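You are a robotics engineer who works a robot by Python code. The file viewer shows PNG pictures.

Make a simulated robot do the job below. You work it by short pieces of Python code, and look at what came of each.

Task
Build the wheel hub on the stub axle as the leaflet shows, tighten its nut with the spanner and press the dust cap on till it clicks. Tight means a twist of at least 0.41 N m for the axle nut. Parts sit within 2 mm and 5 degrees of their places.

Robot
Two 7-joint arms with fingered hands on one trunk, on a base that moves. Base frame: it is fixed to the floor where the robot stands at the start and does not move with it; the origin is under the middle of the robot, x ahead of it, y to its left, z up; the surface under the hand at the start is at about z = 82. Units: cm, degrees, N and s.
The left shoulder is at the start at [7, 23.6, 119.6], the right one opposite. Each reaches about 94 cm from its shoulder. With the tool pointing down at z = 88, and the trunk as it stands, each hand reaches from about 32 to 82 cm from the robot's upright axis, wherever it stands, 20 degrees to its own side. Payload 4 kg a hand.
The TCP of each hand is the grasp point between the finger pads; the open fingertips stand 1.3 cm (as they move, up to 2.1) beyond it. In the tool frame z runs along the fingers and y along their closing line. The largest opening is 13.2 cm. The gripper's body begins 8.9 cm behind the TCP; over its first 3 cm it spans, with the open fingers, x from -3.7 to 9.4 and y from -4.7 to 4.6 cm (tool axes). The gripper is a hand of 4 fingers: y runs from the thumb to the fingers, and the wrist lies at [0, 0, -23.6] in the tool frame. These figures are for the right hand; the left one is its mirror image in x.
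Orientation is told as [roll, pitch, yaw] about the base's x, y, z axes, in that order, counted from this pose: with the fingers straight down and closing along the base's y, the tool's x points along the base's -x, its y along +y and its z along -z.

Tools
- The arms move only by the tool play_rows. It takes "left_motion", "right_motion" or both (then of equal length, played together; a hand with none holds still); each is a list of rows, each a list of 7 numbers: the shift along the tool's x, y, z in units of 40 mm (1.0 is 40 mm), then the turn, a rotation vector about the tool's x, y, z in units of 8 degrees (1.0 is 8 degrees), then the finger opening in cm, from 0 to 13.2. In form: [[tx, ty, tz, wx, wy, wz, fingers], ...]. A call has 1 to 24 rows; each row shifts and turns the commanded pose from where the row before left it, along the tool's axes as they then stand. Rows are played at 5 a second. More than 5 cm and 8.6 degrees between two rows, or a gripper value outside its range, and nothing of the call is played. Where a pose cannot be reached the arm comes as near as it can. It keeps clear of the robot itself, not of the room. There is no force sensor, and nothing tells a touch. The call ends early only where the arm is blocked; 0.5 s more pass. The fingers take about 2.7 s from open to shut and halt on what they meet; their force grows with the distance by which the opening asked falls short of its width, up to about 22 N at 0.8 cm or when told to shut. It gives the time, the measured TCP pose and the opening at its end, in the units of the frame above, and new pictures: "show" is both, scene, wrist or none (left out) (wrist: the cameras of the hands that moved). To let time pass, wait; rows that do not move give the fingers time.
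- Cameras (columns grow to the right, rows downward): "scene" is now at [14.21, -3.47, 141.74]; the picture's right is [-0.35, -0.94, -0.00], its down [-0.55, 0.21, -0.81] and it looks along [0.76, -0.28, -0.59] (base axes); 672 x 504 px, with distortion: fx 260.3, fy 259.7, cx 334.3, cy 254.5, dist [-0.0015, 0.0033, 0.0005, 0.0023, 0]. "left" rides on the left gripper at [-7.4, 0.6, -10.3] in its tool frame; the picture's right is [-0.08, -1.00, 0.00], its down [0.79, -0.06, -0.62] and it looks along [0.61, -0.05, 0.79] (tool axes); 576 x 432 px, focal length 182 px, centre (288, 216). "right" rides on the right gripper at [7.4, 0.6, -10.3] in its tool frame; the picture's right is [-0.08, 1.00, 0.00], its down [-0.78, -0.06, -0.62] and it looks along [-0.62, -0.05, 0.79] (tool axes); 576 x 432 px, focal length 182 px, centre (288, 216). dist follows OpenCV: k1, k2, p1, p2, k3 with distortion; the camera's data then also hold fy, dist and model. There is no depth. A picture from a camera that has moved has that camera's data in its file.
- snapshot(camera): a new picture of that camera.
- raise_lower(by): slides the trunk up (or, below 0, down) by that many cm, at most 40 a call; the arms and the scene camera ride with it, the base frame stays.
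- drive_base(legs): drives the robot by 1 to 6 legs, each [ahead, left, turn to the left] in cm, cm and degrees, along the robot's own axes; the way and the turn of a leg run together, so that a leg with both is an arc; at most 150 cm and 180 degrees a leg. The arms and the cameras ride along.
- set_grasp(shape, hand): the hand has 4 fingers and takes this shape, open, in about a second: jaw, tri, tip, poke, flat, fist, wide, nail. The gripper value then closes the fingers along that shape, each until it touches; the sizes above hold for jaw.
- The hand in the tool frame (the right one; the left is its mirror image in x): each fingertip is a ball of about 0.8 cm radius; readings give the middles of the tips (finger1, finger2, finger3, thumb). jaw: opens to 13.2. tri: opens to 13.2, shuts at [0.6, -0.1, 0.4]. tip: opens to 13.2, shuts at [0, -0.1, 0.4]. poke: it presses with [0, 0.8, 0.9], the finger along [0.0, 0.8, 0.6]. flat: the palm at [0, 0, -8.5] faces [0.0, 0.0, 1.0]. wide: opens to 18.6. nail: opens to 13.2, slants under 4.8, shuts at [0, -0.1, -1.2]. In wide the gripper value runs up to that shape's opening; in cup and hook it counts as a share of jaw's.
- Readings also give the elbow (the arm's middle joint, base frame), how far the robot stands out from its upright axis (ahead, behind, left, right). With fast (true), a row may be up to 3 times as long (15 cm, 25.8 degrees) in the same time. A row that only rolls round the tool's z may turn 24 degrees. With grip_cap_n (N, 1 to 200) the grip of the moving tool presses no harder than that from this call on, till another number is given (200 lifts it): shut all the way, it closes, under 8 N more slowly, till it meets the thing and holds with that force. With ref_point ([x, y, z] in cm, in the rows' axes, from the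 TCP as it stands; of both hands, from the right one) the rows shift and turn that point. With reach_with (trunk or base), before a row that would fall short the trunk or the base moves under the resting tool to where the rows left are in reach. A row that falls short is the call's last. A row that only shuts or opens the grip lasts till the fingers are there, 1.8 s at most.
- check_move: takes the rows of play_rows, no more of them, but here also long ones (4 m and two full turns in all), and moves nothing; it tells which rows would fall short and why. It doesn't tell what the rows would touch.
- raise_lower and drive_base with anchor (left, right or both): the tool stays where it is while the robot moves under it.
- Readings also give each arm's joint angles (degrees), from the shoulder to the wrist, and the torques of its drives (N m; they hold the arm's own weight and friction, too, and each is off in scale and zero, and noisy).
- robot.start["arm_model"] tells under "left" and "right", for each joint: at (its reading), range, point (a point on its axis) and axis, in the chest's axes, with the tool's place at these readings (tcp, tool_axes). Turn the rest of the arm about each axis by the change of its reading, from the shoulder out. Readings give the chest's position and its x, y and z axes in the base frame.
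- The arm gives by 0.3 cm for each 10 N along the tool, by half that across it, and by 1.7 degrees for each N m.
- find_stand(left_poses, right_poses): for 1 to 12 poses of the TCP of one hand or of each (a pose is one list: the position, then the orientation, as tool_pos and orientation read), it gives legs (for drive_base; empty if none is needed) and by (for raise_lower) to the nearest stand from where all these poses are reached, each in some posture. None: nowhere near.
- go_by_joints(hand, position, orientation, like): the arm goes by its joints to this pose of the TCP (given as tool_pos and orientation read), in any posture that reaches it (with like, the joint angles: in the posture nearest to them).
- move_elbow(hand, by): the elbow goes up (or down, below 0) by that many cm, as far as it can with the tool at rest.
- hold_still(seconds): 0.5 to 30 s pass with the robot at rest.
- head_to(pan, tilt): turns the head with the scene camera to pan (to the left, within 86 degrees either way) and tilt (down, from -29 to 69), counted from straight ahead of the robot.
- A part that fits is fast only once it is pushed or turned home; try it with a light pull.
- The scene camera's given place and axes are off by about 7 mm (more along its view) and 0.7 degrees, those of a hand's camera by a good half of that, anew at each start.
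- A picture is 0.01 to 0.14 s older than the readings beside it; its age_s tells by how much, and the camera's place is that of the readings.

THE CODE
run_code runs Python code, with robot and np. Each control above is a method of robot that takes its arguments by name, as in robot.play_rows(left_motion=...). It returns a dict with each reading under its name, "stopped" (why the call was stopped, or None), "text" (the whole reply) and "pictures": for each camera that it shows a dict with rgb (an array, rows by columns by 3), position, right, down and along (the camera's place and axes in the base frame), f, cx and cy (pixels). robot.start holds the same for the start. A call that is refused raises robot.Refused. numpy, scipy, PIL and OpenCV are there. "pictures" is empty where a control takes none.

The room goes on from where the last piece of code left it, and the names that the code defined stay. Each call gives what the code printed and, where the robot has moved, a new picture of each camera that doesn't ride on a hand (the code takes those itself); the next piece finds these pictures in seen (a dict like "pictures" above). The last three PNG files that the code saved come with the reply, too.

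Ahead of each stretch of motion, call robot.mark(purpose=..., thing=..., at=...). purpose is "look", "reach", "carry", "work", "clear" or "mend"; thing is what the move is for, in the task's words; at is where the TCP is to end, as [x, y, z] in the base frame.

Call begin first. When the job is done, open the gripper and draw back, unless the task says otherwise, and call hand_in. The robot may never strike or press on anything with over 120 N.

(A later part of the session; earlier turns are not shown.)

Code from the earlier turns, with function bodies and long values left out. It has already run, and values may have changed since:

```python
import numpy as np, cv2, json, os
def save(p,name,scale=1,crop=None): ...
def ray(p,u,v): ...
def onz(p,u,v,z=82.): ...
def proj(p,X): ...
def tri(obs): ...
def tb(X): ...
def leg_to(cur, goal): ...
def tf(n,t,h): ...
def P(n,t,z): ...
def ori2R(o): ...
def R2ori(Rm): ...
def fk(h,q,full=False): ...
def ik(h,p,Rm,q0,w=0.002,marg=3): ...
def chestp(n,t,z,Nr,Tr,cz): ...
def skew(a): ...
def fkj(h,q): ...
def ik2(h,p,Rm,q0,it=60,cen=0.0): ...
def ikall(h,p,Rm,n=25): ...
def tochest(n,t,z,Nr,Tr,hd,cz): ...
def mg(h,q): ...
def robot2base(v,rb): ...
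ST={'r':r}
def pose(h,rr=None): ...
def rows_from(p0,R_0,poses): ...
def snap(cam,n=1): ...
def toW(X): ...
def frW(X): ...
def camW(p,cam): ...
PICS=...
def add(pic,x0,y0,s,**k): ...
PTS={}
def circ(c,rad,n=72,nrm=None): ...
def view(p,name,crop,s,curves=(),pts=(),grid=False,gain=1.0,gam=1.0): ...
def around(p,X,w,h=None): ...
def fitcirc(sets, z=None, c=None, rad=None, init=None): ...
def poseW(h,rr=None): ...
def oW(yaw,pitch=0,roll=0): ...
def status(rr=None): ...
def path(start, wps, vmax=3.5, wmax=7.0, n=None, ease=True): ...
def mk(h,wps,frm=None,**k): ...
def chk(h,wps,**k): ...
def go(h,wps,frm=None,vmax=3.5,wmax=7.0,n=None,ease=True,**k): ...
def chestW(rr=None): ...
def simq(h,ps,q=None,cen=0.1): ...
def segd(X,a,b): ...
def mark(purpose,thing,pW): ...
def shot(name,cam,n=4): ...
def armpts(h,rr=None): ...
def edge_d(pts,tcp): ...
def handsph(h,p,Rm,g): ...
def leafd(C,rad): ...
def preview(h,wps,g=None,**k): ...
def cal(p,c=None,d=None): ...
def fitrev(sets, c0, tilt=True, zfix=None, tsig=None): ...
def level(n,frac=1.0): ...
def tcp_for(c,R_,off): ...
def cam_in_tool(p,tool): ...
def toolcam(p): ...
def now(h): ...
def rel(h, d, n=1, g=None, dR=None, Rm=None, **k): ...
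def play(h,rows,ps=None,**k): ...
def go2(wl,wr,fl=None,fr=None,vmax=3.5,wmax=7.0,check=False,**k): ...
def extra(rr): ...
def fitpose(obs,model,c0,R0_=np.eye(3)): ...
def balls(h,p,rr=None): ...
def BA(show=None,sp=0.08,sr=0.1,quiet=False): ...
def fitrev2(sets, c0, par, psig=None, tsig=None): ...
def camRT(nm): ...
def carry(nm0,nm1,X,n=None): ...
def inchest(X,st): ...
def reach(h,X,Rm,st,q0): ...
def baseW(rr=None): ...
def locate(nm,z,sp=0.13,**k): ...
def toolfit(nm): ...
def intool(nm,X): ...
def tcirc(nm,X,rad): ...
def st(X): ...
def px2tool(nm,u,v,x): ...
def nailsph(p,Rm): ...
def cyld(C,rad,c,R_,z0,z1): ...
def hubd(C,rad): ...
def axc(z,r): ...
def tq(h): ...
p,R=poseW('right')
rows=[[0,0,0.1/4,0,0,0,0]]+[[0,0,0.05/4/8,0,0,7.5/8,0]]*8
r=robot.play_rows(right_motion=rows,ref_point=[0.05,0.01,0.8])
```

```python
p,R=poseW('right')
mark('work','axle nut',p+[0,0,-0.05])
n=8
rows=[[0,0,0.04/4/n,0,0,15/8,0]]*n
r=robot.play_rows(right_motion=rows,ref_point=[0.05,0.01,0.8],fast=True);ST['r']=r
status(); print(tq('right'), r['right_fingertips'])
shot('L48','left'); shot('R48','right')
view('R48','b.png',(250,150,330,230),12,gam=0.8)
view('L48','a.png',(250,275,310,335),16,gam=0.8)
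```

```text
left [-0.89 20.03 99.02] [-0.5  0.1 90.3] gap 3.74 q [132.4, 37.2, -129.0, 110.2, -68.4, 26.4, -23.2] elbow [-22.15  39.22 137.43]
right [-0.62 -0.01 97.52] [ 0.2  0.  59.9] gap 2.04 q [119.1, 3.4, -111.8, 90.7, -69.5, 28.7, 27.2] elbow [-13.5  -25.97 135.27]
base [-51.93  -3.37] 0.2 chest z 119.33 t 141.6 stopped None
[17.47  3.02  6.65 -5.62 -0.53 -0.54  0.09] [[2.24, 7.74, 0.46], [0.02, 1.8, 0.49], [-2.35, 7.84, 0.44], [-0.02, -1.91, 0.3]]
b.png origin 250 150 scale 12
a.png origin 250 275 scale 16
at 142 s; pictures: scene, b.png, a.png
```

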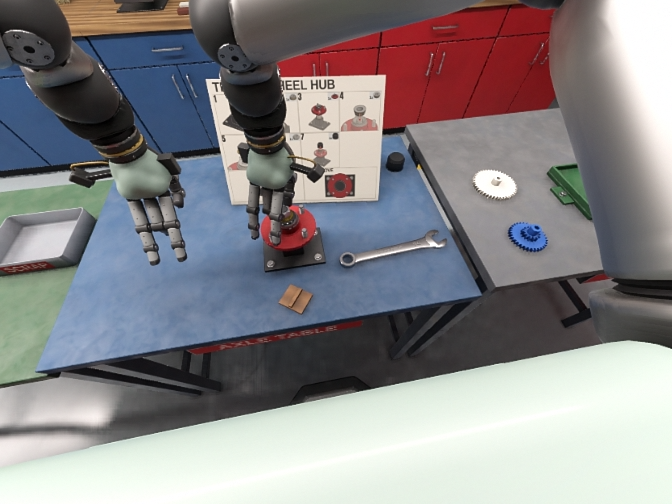

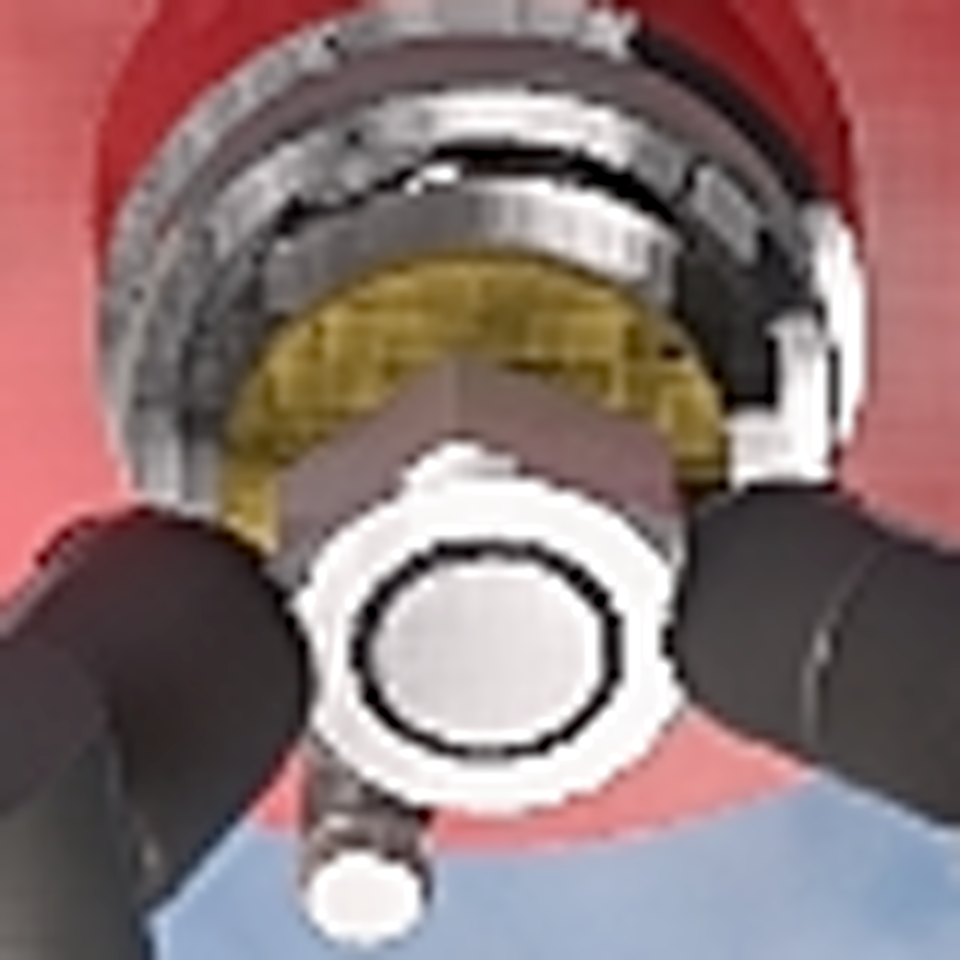

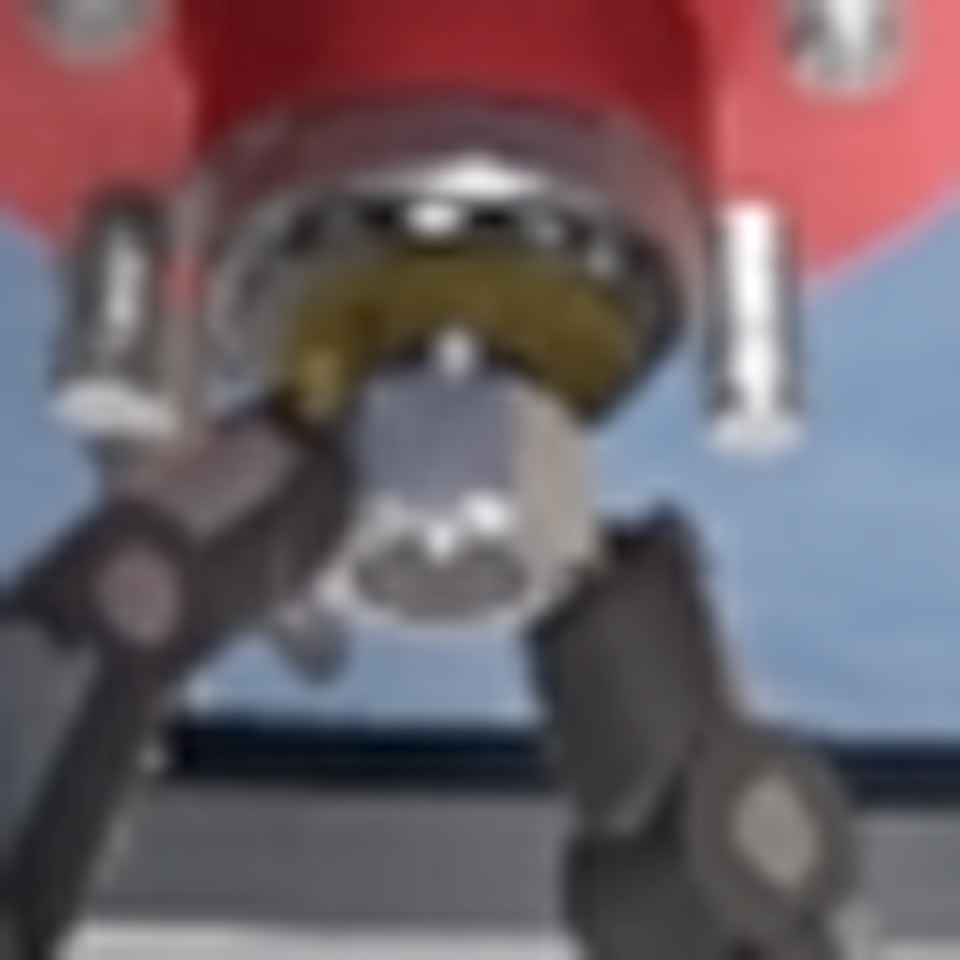

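```python
p,R=poseW('right')
mark('work','axle nut',p+[0,0,-0.07])
n=8
rows=[[0,0,0.07/4/n,0,0,15/8,0]]*n
r=robot.play_rows(right_motion=rows,ref_point=[0.03,0.01,0.8],fast=True);ST['r']=r
status(); print(tq('right'), r['right_fingertips'], r["right_joints allow a turn about the tool's z of"] if "right_joints allow a turn about the tool's z of" in r else [k for k in r if 'allow' in k])
shot('L49','left'); shot('R49','right')
view('R49','b.png',(250,150,330,230),12,gam=0.8)
view('L49','a.png',(250,275,310,335),16,gam=0.8)
```

```text
left [-0.93 20.09 99.01] [-0.5  0.1 90.3] gap 3.74 q [132.4, 37.3, -129.1, 110.2, -68.4, 26.3, -23.2] elbow [-21.82  39.4  137.69]
right [-0.78  0.19 97.42] [  0.    0.  -60.2] gap 2.11 q [117.1, 3.8, -109.5, 90.1, -72.4, 26.9, 146.3] elbow [-13.45 -26.11 134.33]
base [-51.93  -3.37] 0.2 chest z 119.35 t 143.8 stopped None
[17.09  1.92  7.09 -5.5  -0.36 -0.71  0.15] [[2.24, 7.74, 0.46], [0.02, 1.8, 0.49], [-2.35, 7.84, 0.44], [-0.02, -1.91, 0.3]] ["right joints allow a turn about the tool's z of"]
b.png origin 250 150 scale 12
a.png origin 250 275 scale 16
at 144 s; pictures: scene, b.png, a.png
```

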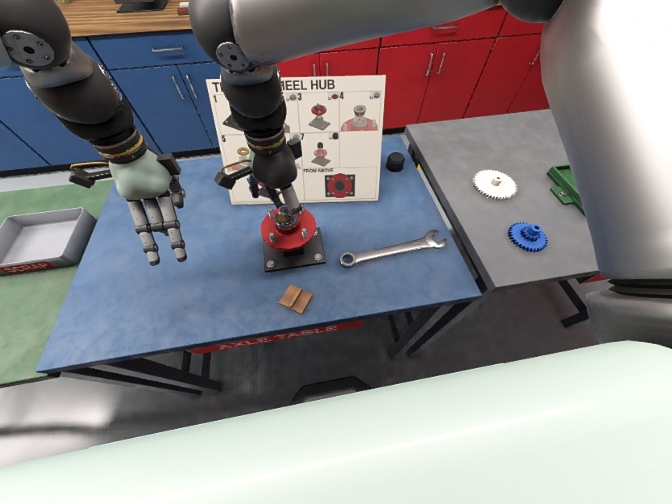

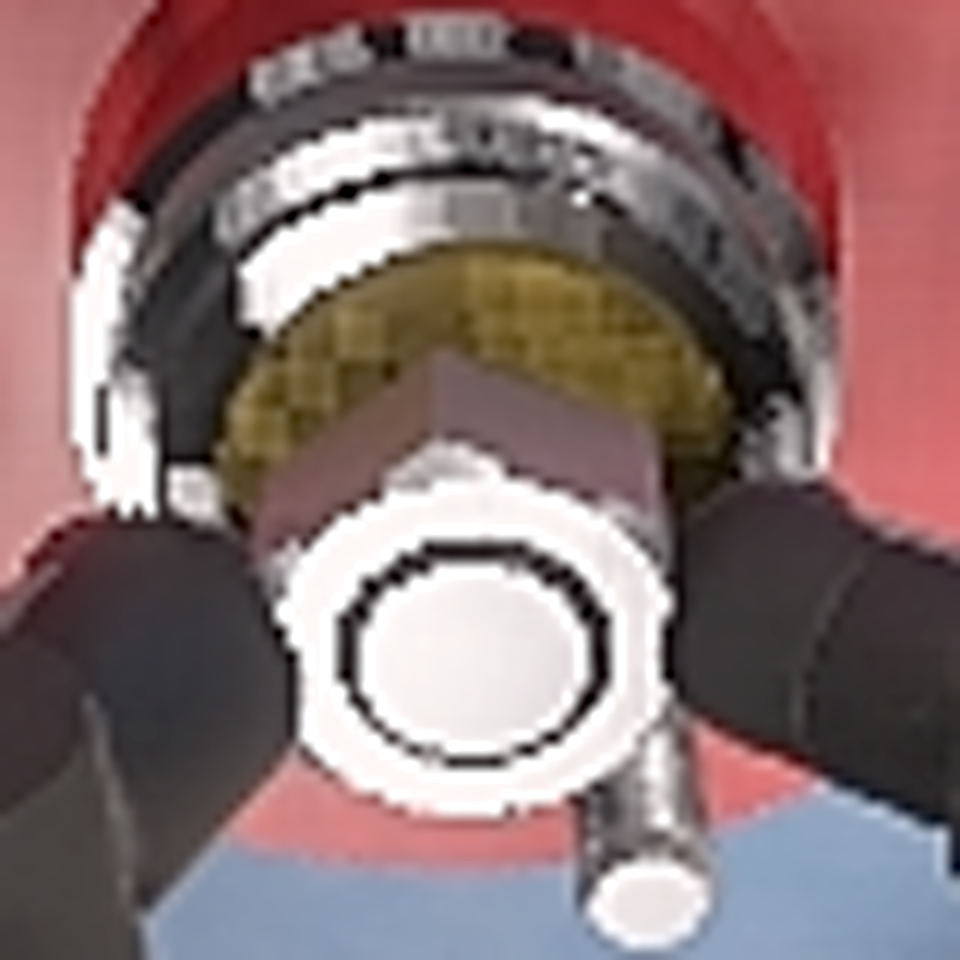

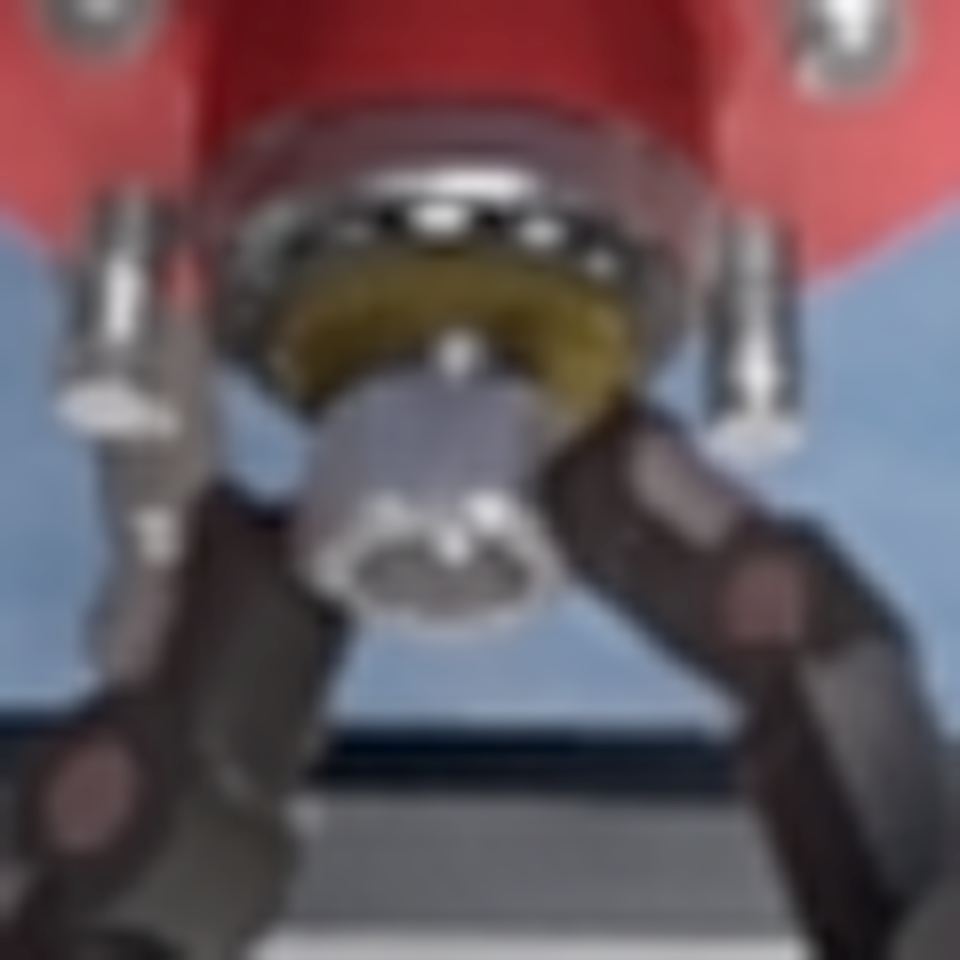

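```python
def stroke(dz=0.125,ang=300,back=300,pre=0.0):
    p,R=poseW('right')
    mark('reach','axle nut',p+[0,0,-pre])
    nb=int(np.ceil(back/23.5))
    rows=[[0,0,0,0,0,0,3.4]]+[[0,0,pre/4/nb,0,0,-back/nb/8,3.4]]*nb+[[0,0,0,0,0,0,3.4]]+[[0,0,0,0,0,0,0]]
    r=robot.play_rows(right_motion=rows,fast=True,grip_cap_n=8);ST['r']=r
    print('regrip',np.round(poseW('right')[0],2),r['right_finger_gap'],r['right_joint angles'][6],r['stopped'],r['time_s'])
    if r['stopped'] or r['right_finger_gap']>2.6 or r['right_finger_gap']<1.6: return False
    n=int(np.ceil(ang/21.5))
    mark('work','axle nut',p+[0,0,-pre-dz])
    r=robot.play_rows(right_motion=[[0,0,dz/4/n,0,0,ang/n/8,0]]*n,fast=True);ST['r']=r
    print('turned',np.round(poseW('right')[0],2),R2ori(poseW('right')[1]),r['right_finger_gap'],r['right_joint angles'][6],tq('right'),r['stopped'],r['time_s'])
    return not r['stopped']
stroke()
status()
shot('L50','left'); shot('R50','right')
view('R50','b.png',(250,150,330,230),12,gam=0.8)
view('L50','a.png',(250,275,310,335),16,gam=0.8)
```

```text
regrip [-0.72  0.17 97.41] 1.96 -138.6 None 149.3
turned [-0.78  0.03 97.2 ] [ -0.3   0.2 -60.2] 1.93 146.9 [17.89  2.93  6.15 -5.96 -0.99 -0.65  0.1 ] None 152.6
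left [-0.87 20.09 98.96] [-0.4  0.1 90.3] gap 3.74 q [132.4, 37.3, -129.1, 110.2, -68.3, 26.3, -23.2] elbow [-21.82  39.4  137.69]
right [-0.78  0.03 97.2 ] [ -0.3   0.2 -60.2] gap 1.93 q [118.1, 3.4, -111.2, 90.3, -70.4, 28.1, 146.9] elbow [-13.61 -25.8  134.53]
base [-51.93  -3.37] 0.2 chest z 119.36 t 152.6 stopped None
b.png origin 250 150 scale 12
a.png origin 250 275 scale 16
at 153 s; pictures: scene, b.png, a.png
```

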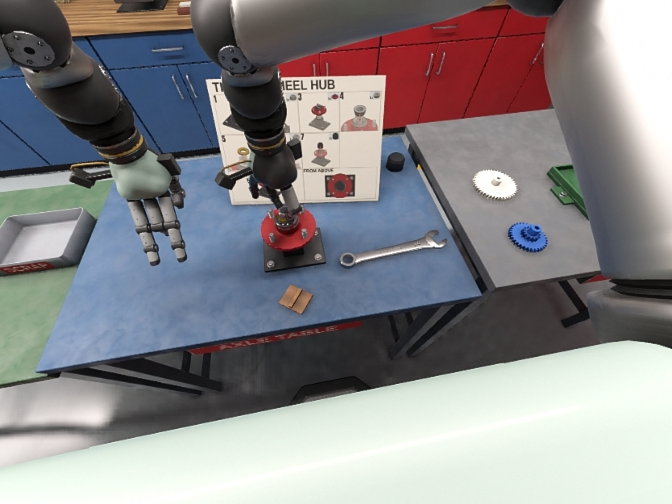

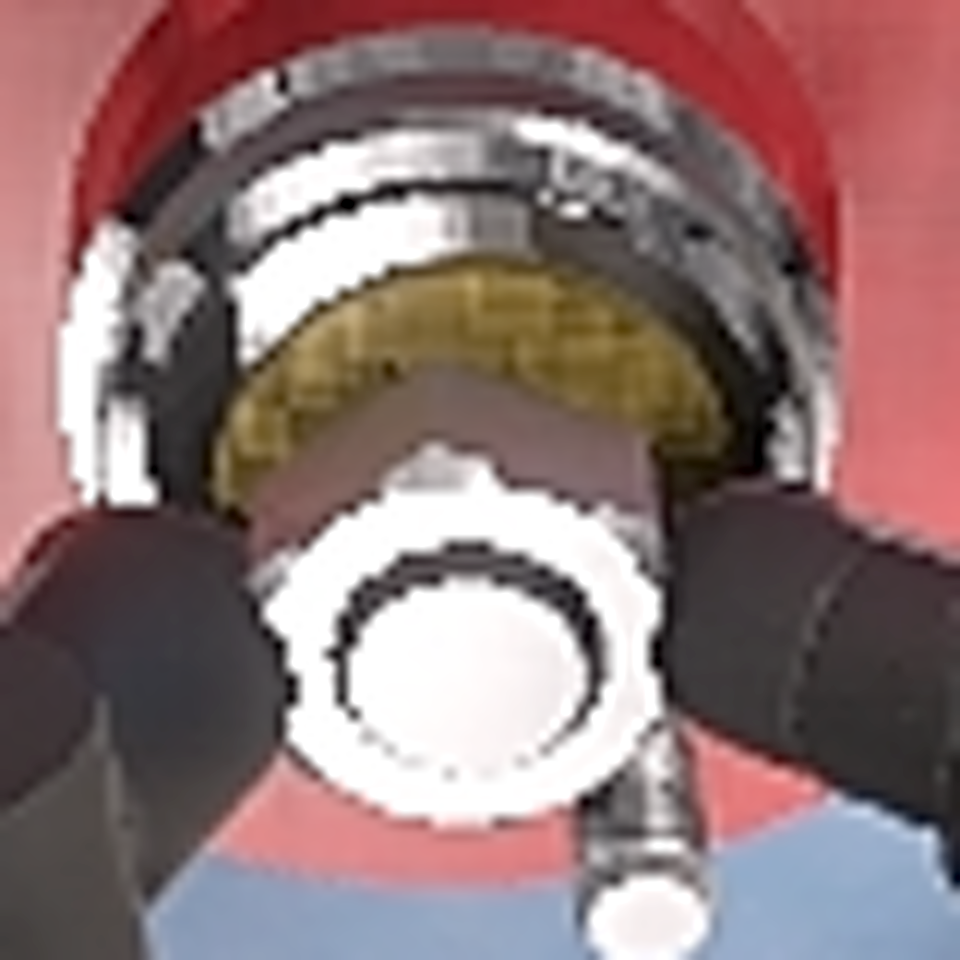

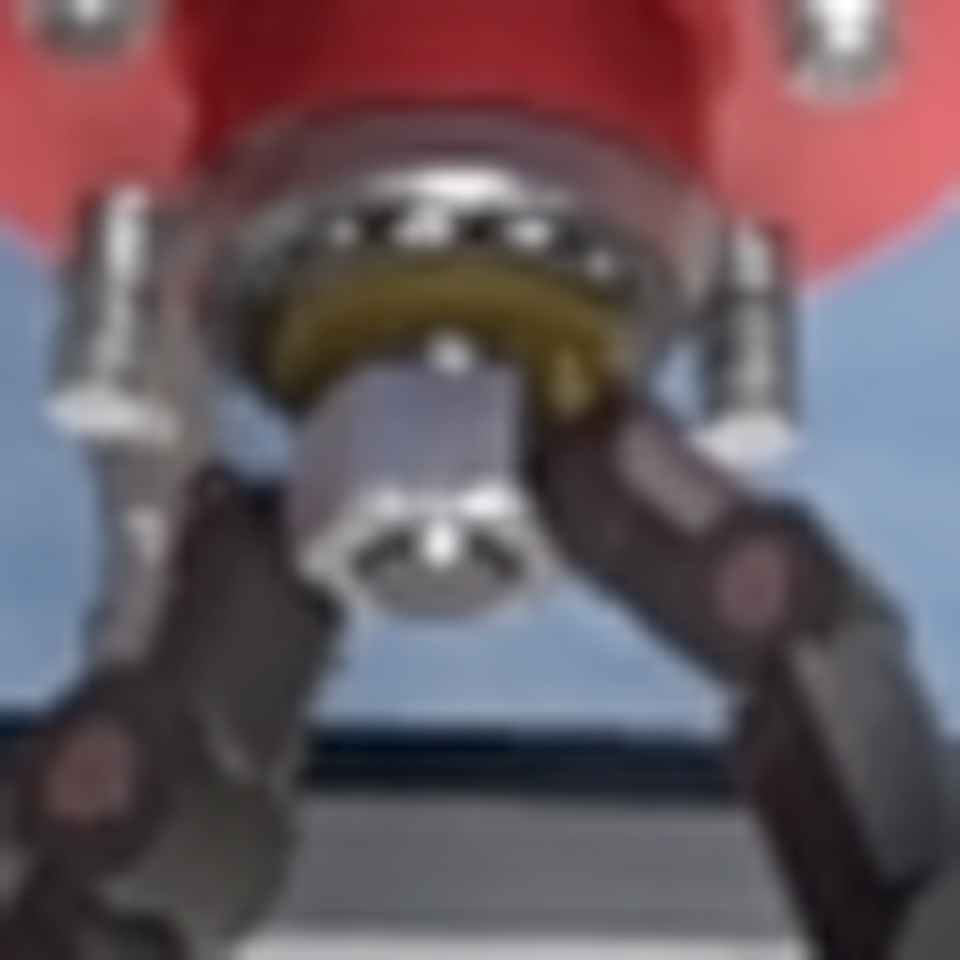

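```python
stroke()
shot('L51','left'); shot('R51','right')
view('R51','b.png',(250,150,330,230),12,gam=0.8)
view('L51','a.png',(225,255,345,345),8,gam=0.8)
view('R51','c.png',(170,60,410,260),4,pts=[PTS[k] for k in ['hNL','hFL','hFR','hNR','ring','pFL','pFR','pNL','pNR','lBR']])
```

```text
regrip [-0.82 -0.04 97.22] 1.98 -140.0 None 158.1
turned [-0.82 -0.06 97.11] [ -0.3   0.  -59.6] 2.03 146.0 [18.38  2.51  8.48 -4.62 -0.53  0.05  0.17] None 161.5
b.png origin 250 150 scale 12
a.png origin 225 255 scale 8
c.png origin 170 60 scale 4
at 161 s; pictures: scene, b.png, a.png, c.png
```

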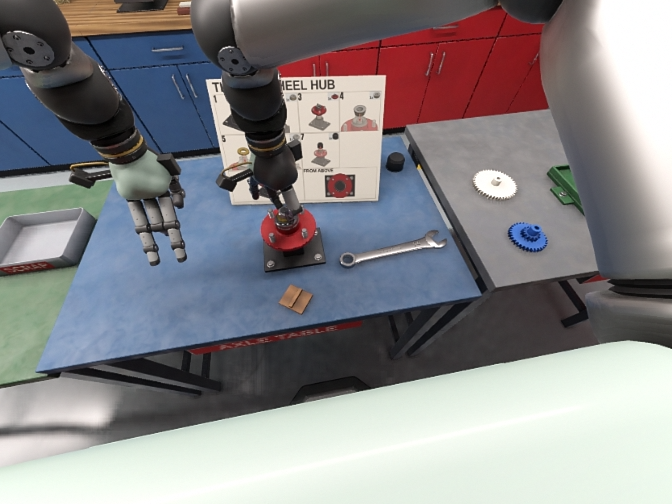

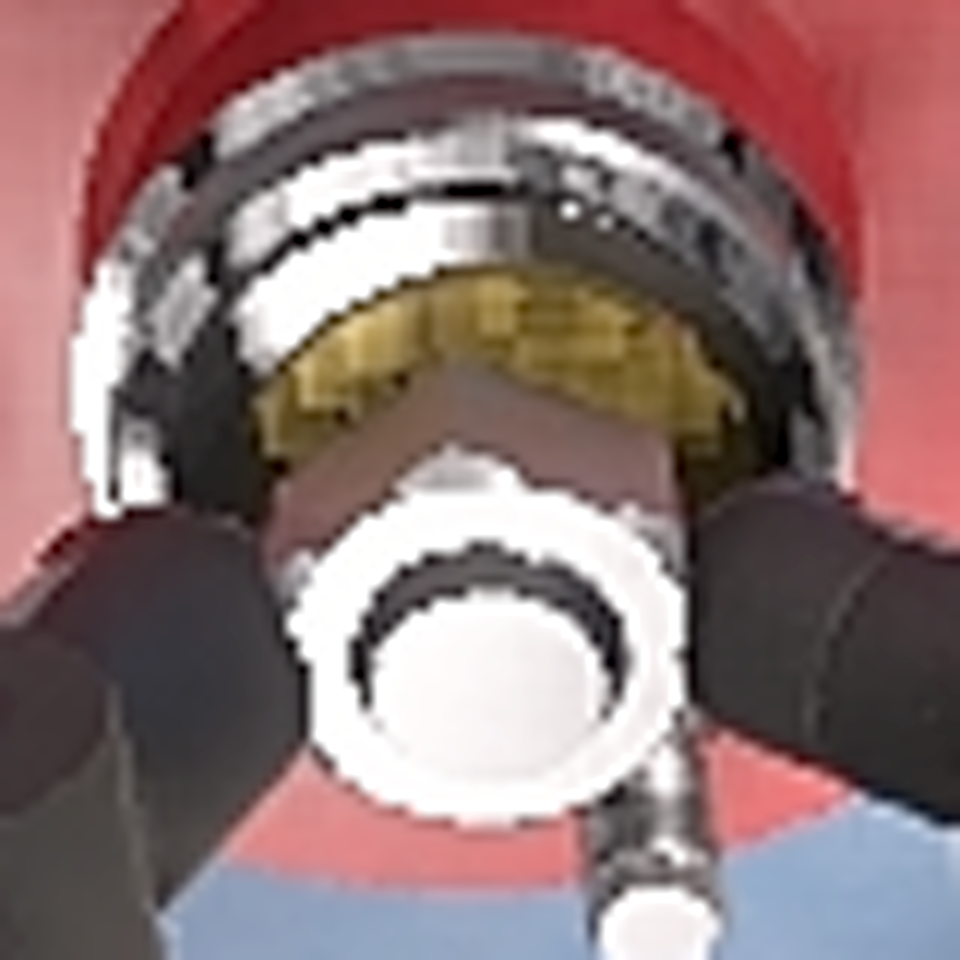

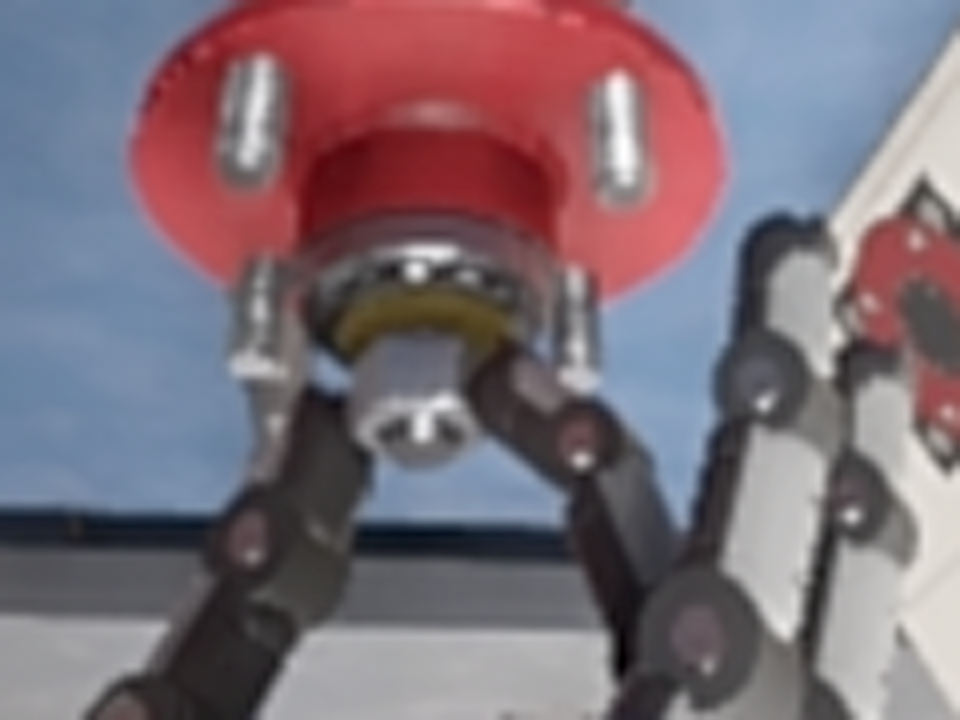

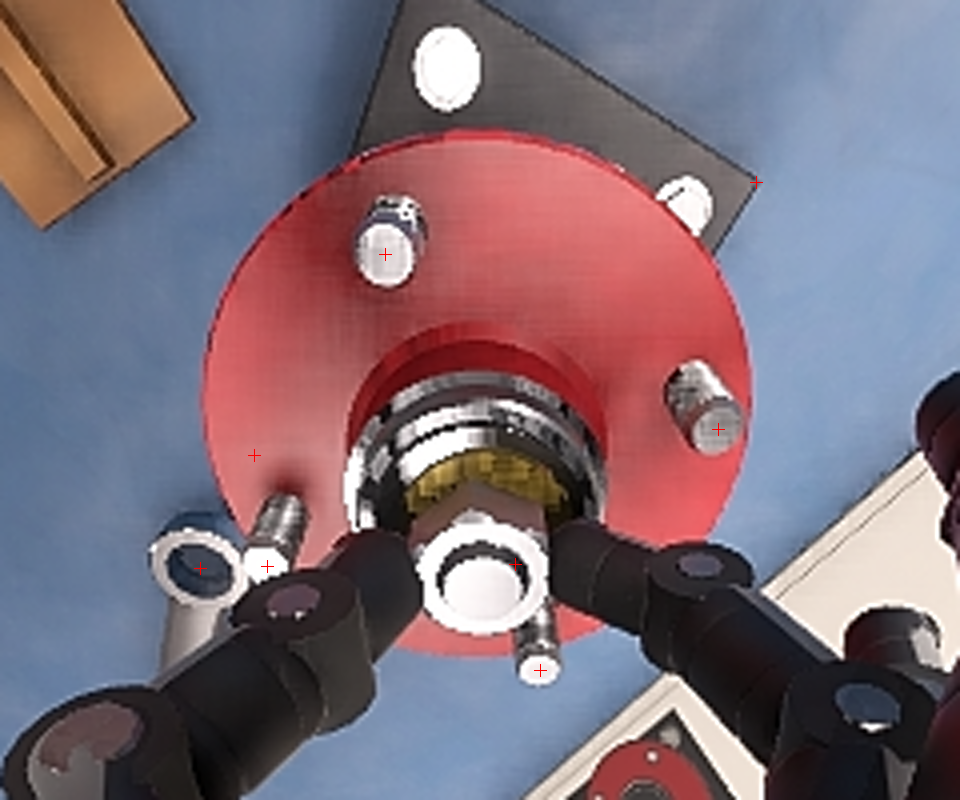

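```python
locate('L51',(225,255,8),hNL=(243,175),hFL=(621,193),hFR=(577,378),hNR=(252,366))
locate('R51',(170,60,4),hNL=(385,254),hFL=(717,426),hNR=(266,565),hFR=(539,669),pFL=(756,181),ring=(199,566))
def hexa(c,z,a0,r=1.386): 
    return np.array([[c[0]+r*np.cos(np.radians(a0+60*i)),c[1]+r*np.sin(np.radians(a0+60*i)),z] for i in range(7)])
c=[-0.71,0.04]
view('L51','a.png',(250,275,310,335),16,curves=[axc(95.35,1.73),hexa(c,95.8,120+5),hexa(c,96.8,125),axc(97.27,0.71)],gam=0.8)
view('R51','b.png',(250,150,330,230),12,curves=[axc(95.35,1.73),hexa(c,95.8,120+5+90),hexa(c,96.8,125+90),axc(97.27,0.71)],gam=0.8)
print(toolfit('R51'))
```

```text
L51 dp [0.09 0.06 0.   0.   0.03 0.02] res {'hNL': 0.2, 'hFL': 0.3, 'hFR': 0.2, 'hNR': 0.3}
R51 dp [ 0.02  0.02 -0.02 -0.07  0.03 -0.01] res {'hNL': 0.4, 'hFL': 0.6, 'hNR': 0.2, 'hFR': 0.1, 'pFL': 0.2, 'ring': 0.4}
a.png origin 250 275 scale 16
b.png origin 250 150 scale 12
(array([-0.76, -0.02, 97.12]), array([[-0.51,  0.86, -0.  ],
       [ 0.86,  0.51, -0.  ],
       [ 0.  , -0.  , -1.  ]]))
at 161 s; pictures: a.png, b.png
```

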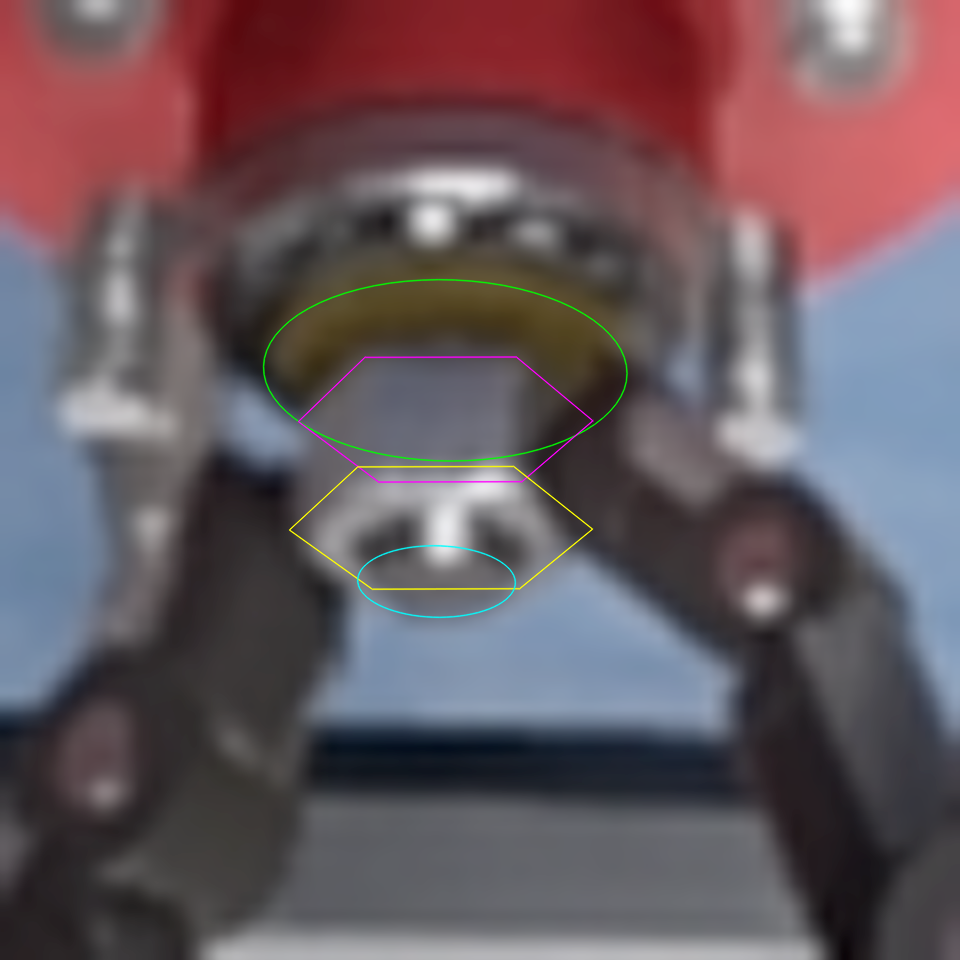

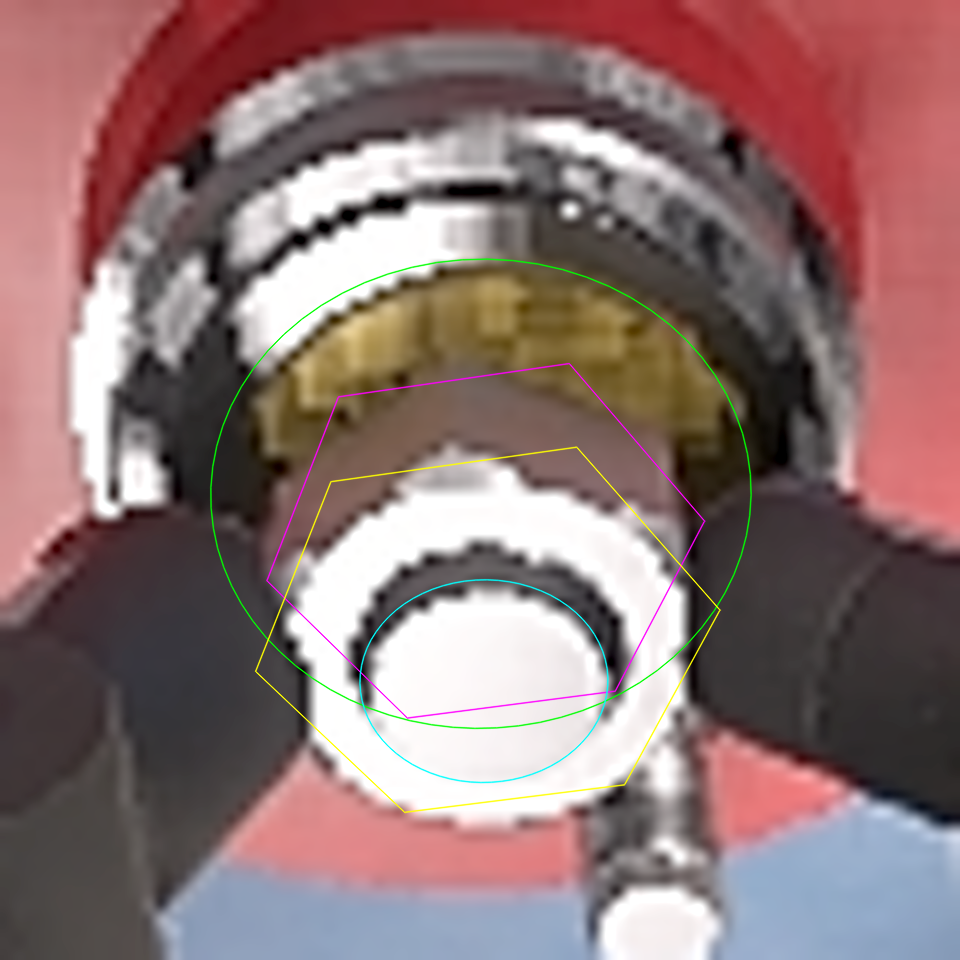

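```python
stroke(dz=0.11)
shot('L52','left'); shot('R52','right')
view('R52','b.png',(250,150,330,230),12,gam=0.8)
view('L52','a.png',(250,275,310,335),16,gam=0.8)
```

```text
regrip [-0.66 -0.11 97.07] 2.03 -139.0 None 166.8
turned [-0.72 -0.06 96.93] [ -0.2   0.1 -59.8] 2.0 145.9 [17.79  2.94  7.19 -5.9  -1.04 -0.61  0.11] None 170.0
b.png origin 250 150 scale 12
a.png origin 250 275 scale 16
at 170 s; pictures: scene, b.png, a.png
```

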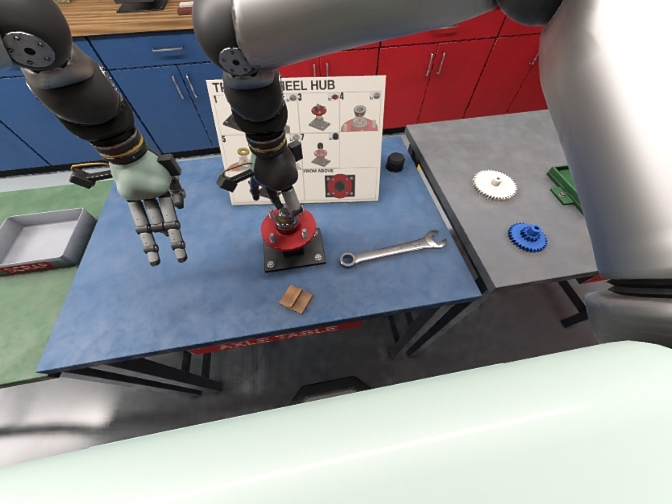

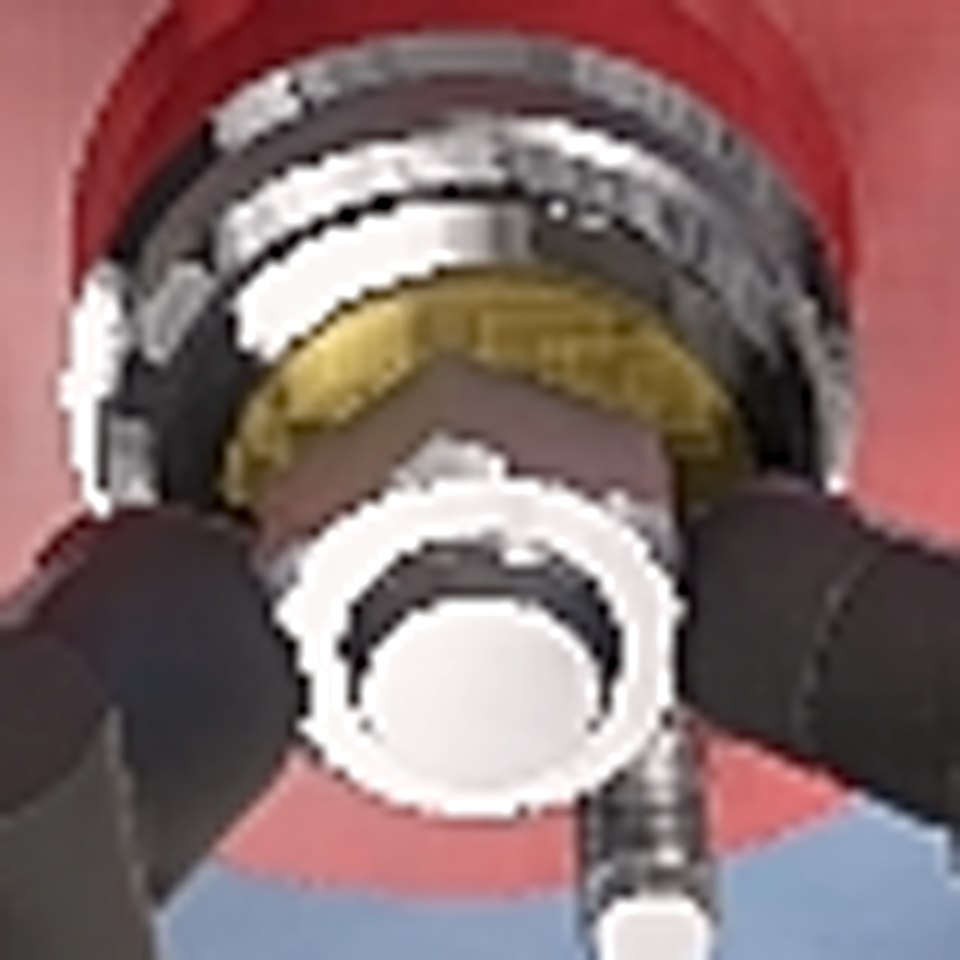

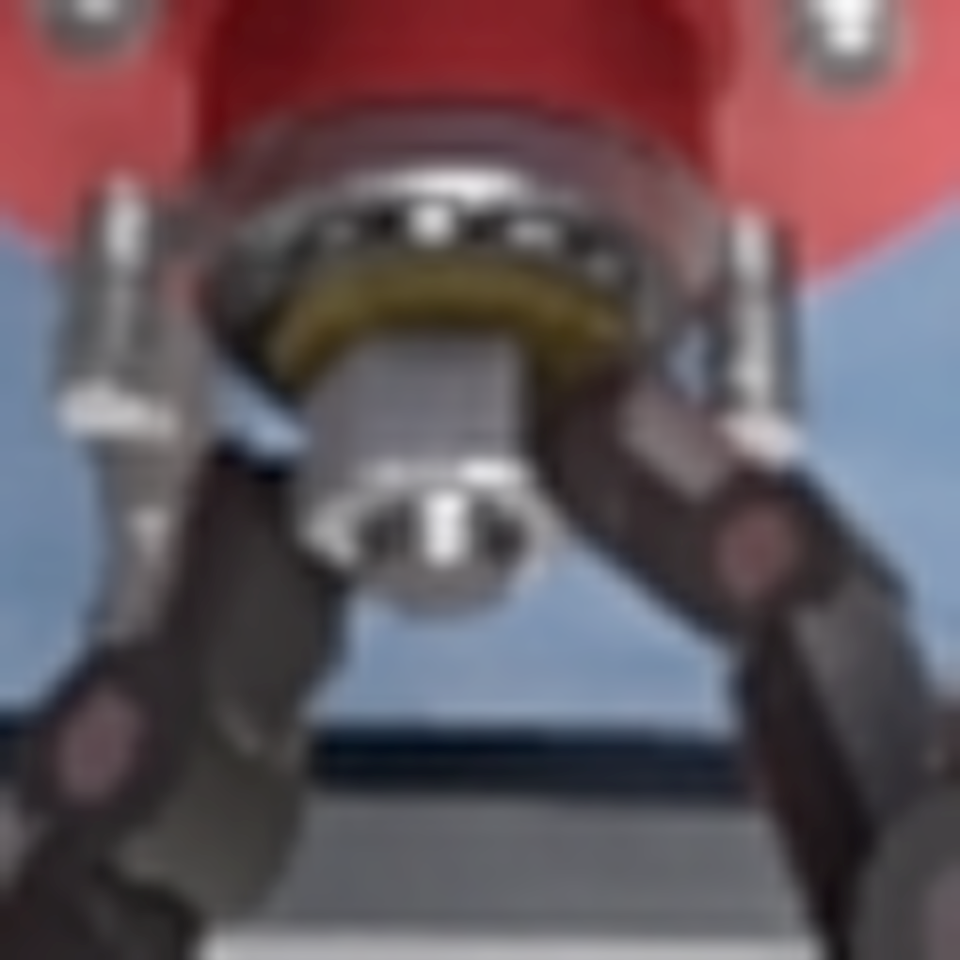

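```python
def turnstep(ang,dz):
    n=int(np.ceil(ang/21.5)); p,R=poseW('right')
    mark('work','axle nut',p+[0,0,-dz])
    r=robot.play_rows(right_motion=[[0,0,dz/4/n,0,0,ang/n/8,0]]*n,fast=True);ST['r']=r
    ft=np.array(r['right_fingertips'])
    print('turned',np.round(poseW('right')[0],2),R2ori(poseW('right')[1]),r['right_finger_gap'],r['right_joint angles'][6],tq('right')[6],ft[[1,3]].tolist(),r['stopped'],r['time_s'])
    return (not r['stopped']) and r['right_finger_gap']<2.18 and abs(ft[1,0]-ft[3,0])<0.25 and tq('right')[6]<0.26
ok=stroke(dz=0.06,ang=180)
print(ST['r']['right_fingertips'])
shot('R53','right'); view('R53','c.png',(250,150,330,230),12,gam=0.8)
if ok and ST['r']['right_finger_gap']<2.18 and tq('right')[6]<0.26:
    turnstep(120,0.04)
    shot('R54','right'); view('R54','b.png',(250,150,330,230),12,gam=0.8)
shot('L54','left')
view('L54','a.png',(250,275,310,335),16,gam=0.8)
```

```text
regrip [-0.73 -0.01 96.94] 2.12 -138.3 None 175.5
turned [-0.6   0.06 96.9 ] [ 0.3  0.  60.2] 1.99 27.2 [17.35  2.87  6.57 -6.19 -0.73 -0.35  0.1 ] None 177.8
[[2.29, 7.77, 0.41], [-0.01, 1.91, 0.39], [-2.3, 8.25, 0.32], [-0.03, -1.78, 0.26]]
c.png origin 250 150 scale 12
turned [-0.58 -0.38 96.69] [ -0.1  -0.5 -59.8] 2.06 146.6 0.12 [[-0.01, 1.91, 0.39], [0.01, -2.01, 0.25]] None 179.5
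b.png origin 250 150 scale 12
a.png origin 250 275 scale 16
at 179 s; pictures: scene, c.png, b.png, a.png
```

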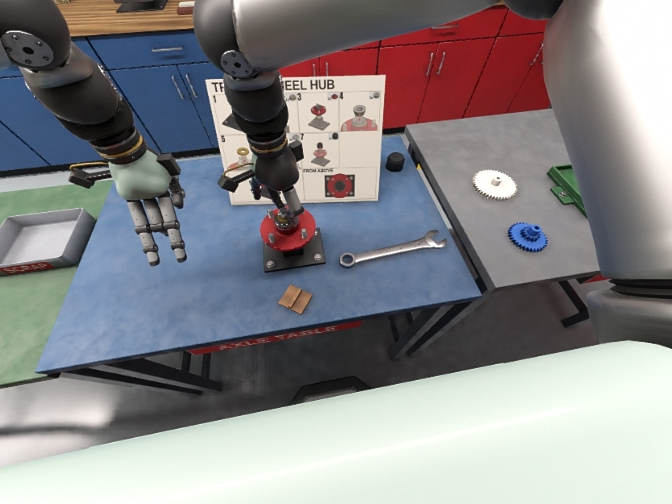

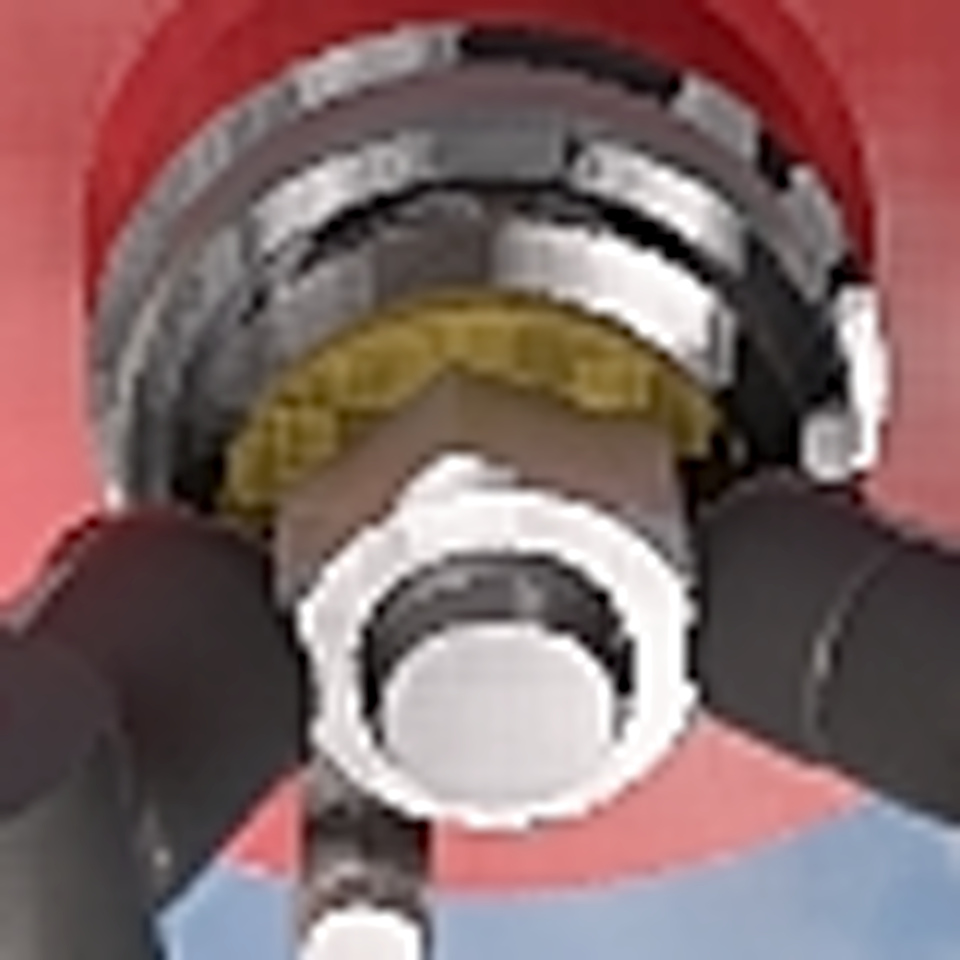

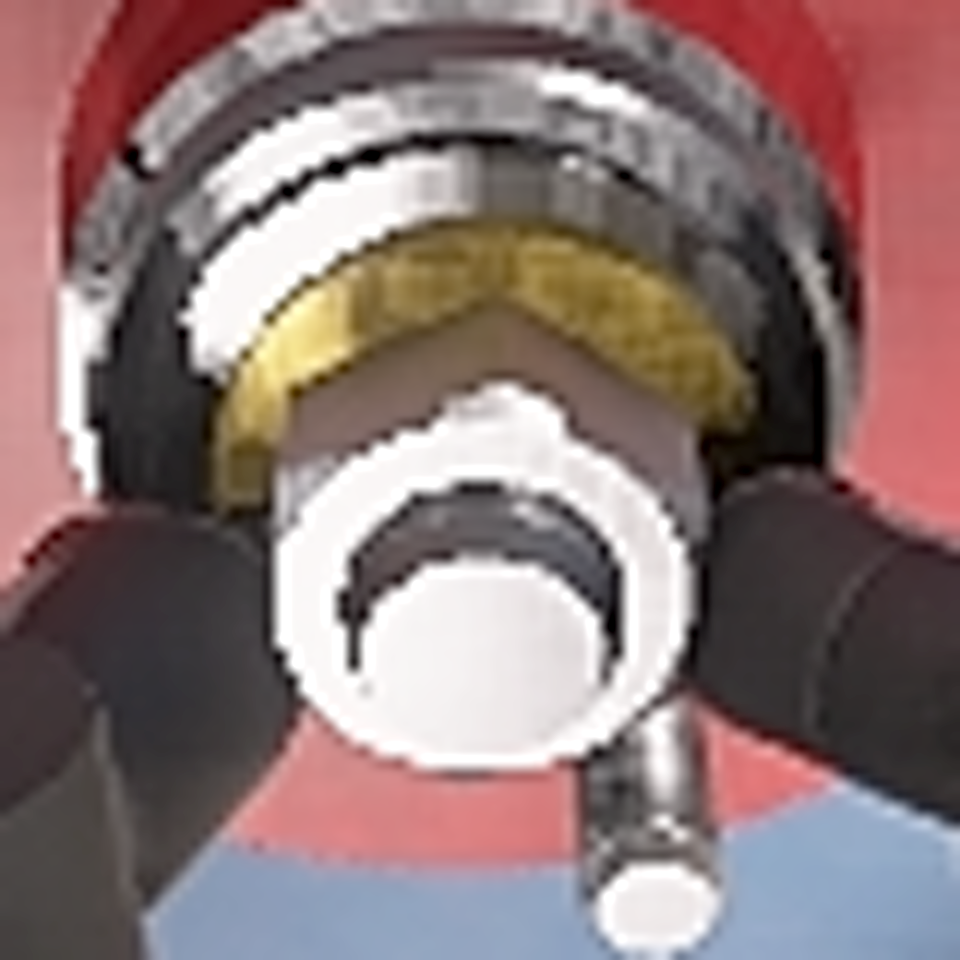

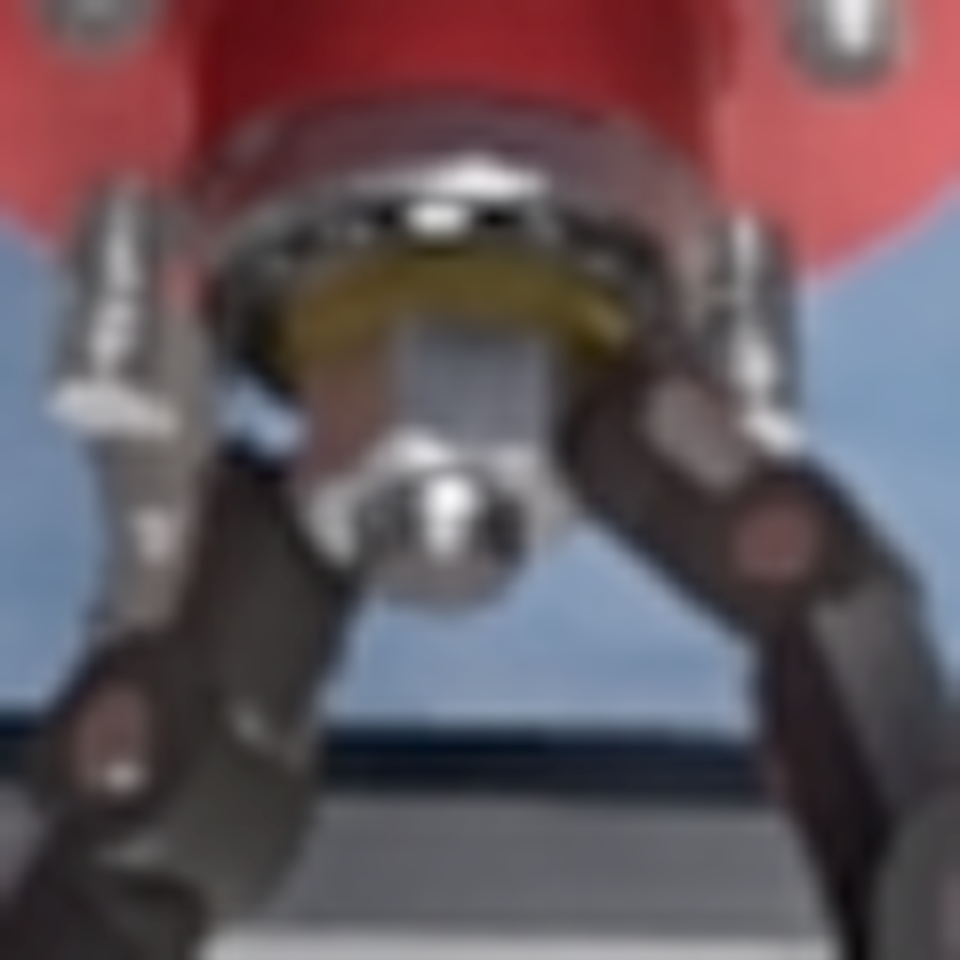

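```python
print([k for k in PICS])
shot('S54','scene')
view('S54','a.png',(330,215,460,285),8)
view('R42','b.png',(280,200,380,290),10)
view('L42','c.png',(235,270,285,330),16)
```

```text
['s5', 's4', 'L4', 'R4', 'R3', 'h3', 's6', 'R6', 'L6', 'R7', 'R8', 's8', 'R9', 'R10', 'R11', 's11', 'L11', 'R12', 'R13', 'L13', 'L14', 'R14', 's14', 'L15', 'L16', 'R16', 's16', 'L17', 'R17', 's17', 'L18', 'R18', 's18', 'L19', 'R19', 's19', 'L20', 'L21', 'L22', 'R22', 's22', 'L23', 'R23', 'L24', 'R24', 'L25', 'R25', 'L26', 'R26', 's26', 'L27', 'R27', 's27', 'L28', 'R28', 'L29', 'R29', 'L30', 'R30', 's30', 'L31', 'R31', 'L32', 's32', 'L33', 'L34', 'L35', 'L36', 'R36', 'L37', 'R37', 'L38', 'R38', 'L39', 'R39', 'L40', 'R40', 'L41', 'R41', 'L42', 'R42', 'L43', 'R43', 'L44', 'R44', 'L45', 'R45', 'L46', 'R46', 'L47', 'R47', 'L48', 'R48', 'L49', 'R49', 'L50', 'R50', 'L51', 'R51', 'L52', 'R52', 'R53', 'R54', 'L54']
a.png origin 330 215 scale 8
b.png origin 280 200 scale 10
c.png origin 235 270 scale 16
at 179 s; pictures: a.png, b.png, c.png
```

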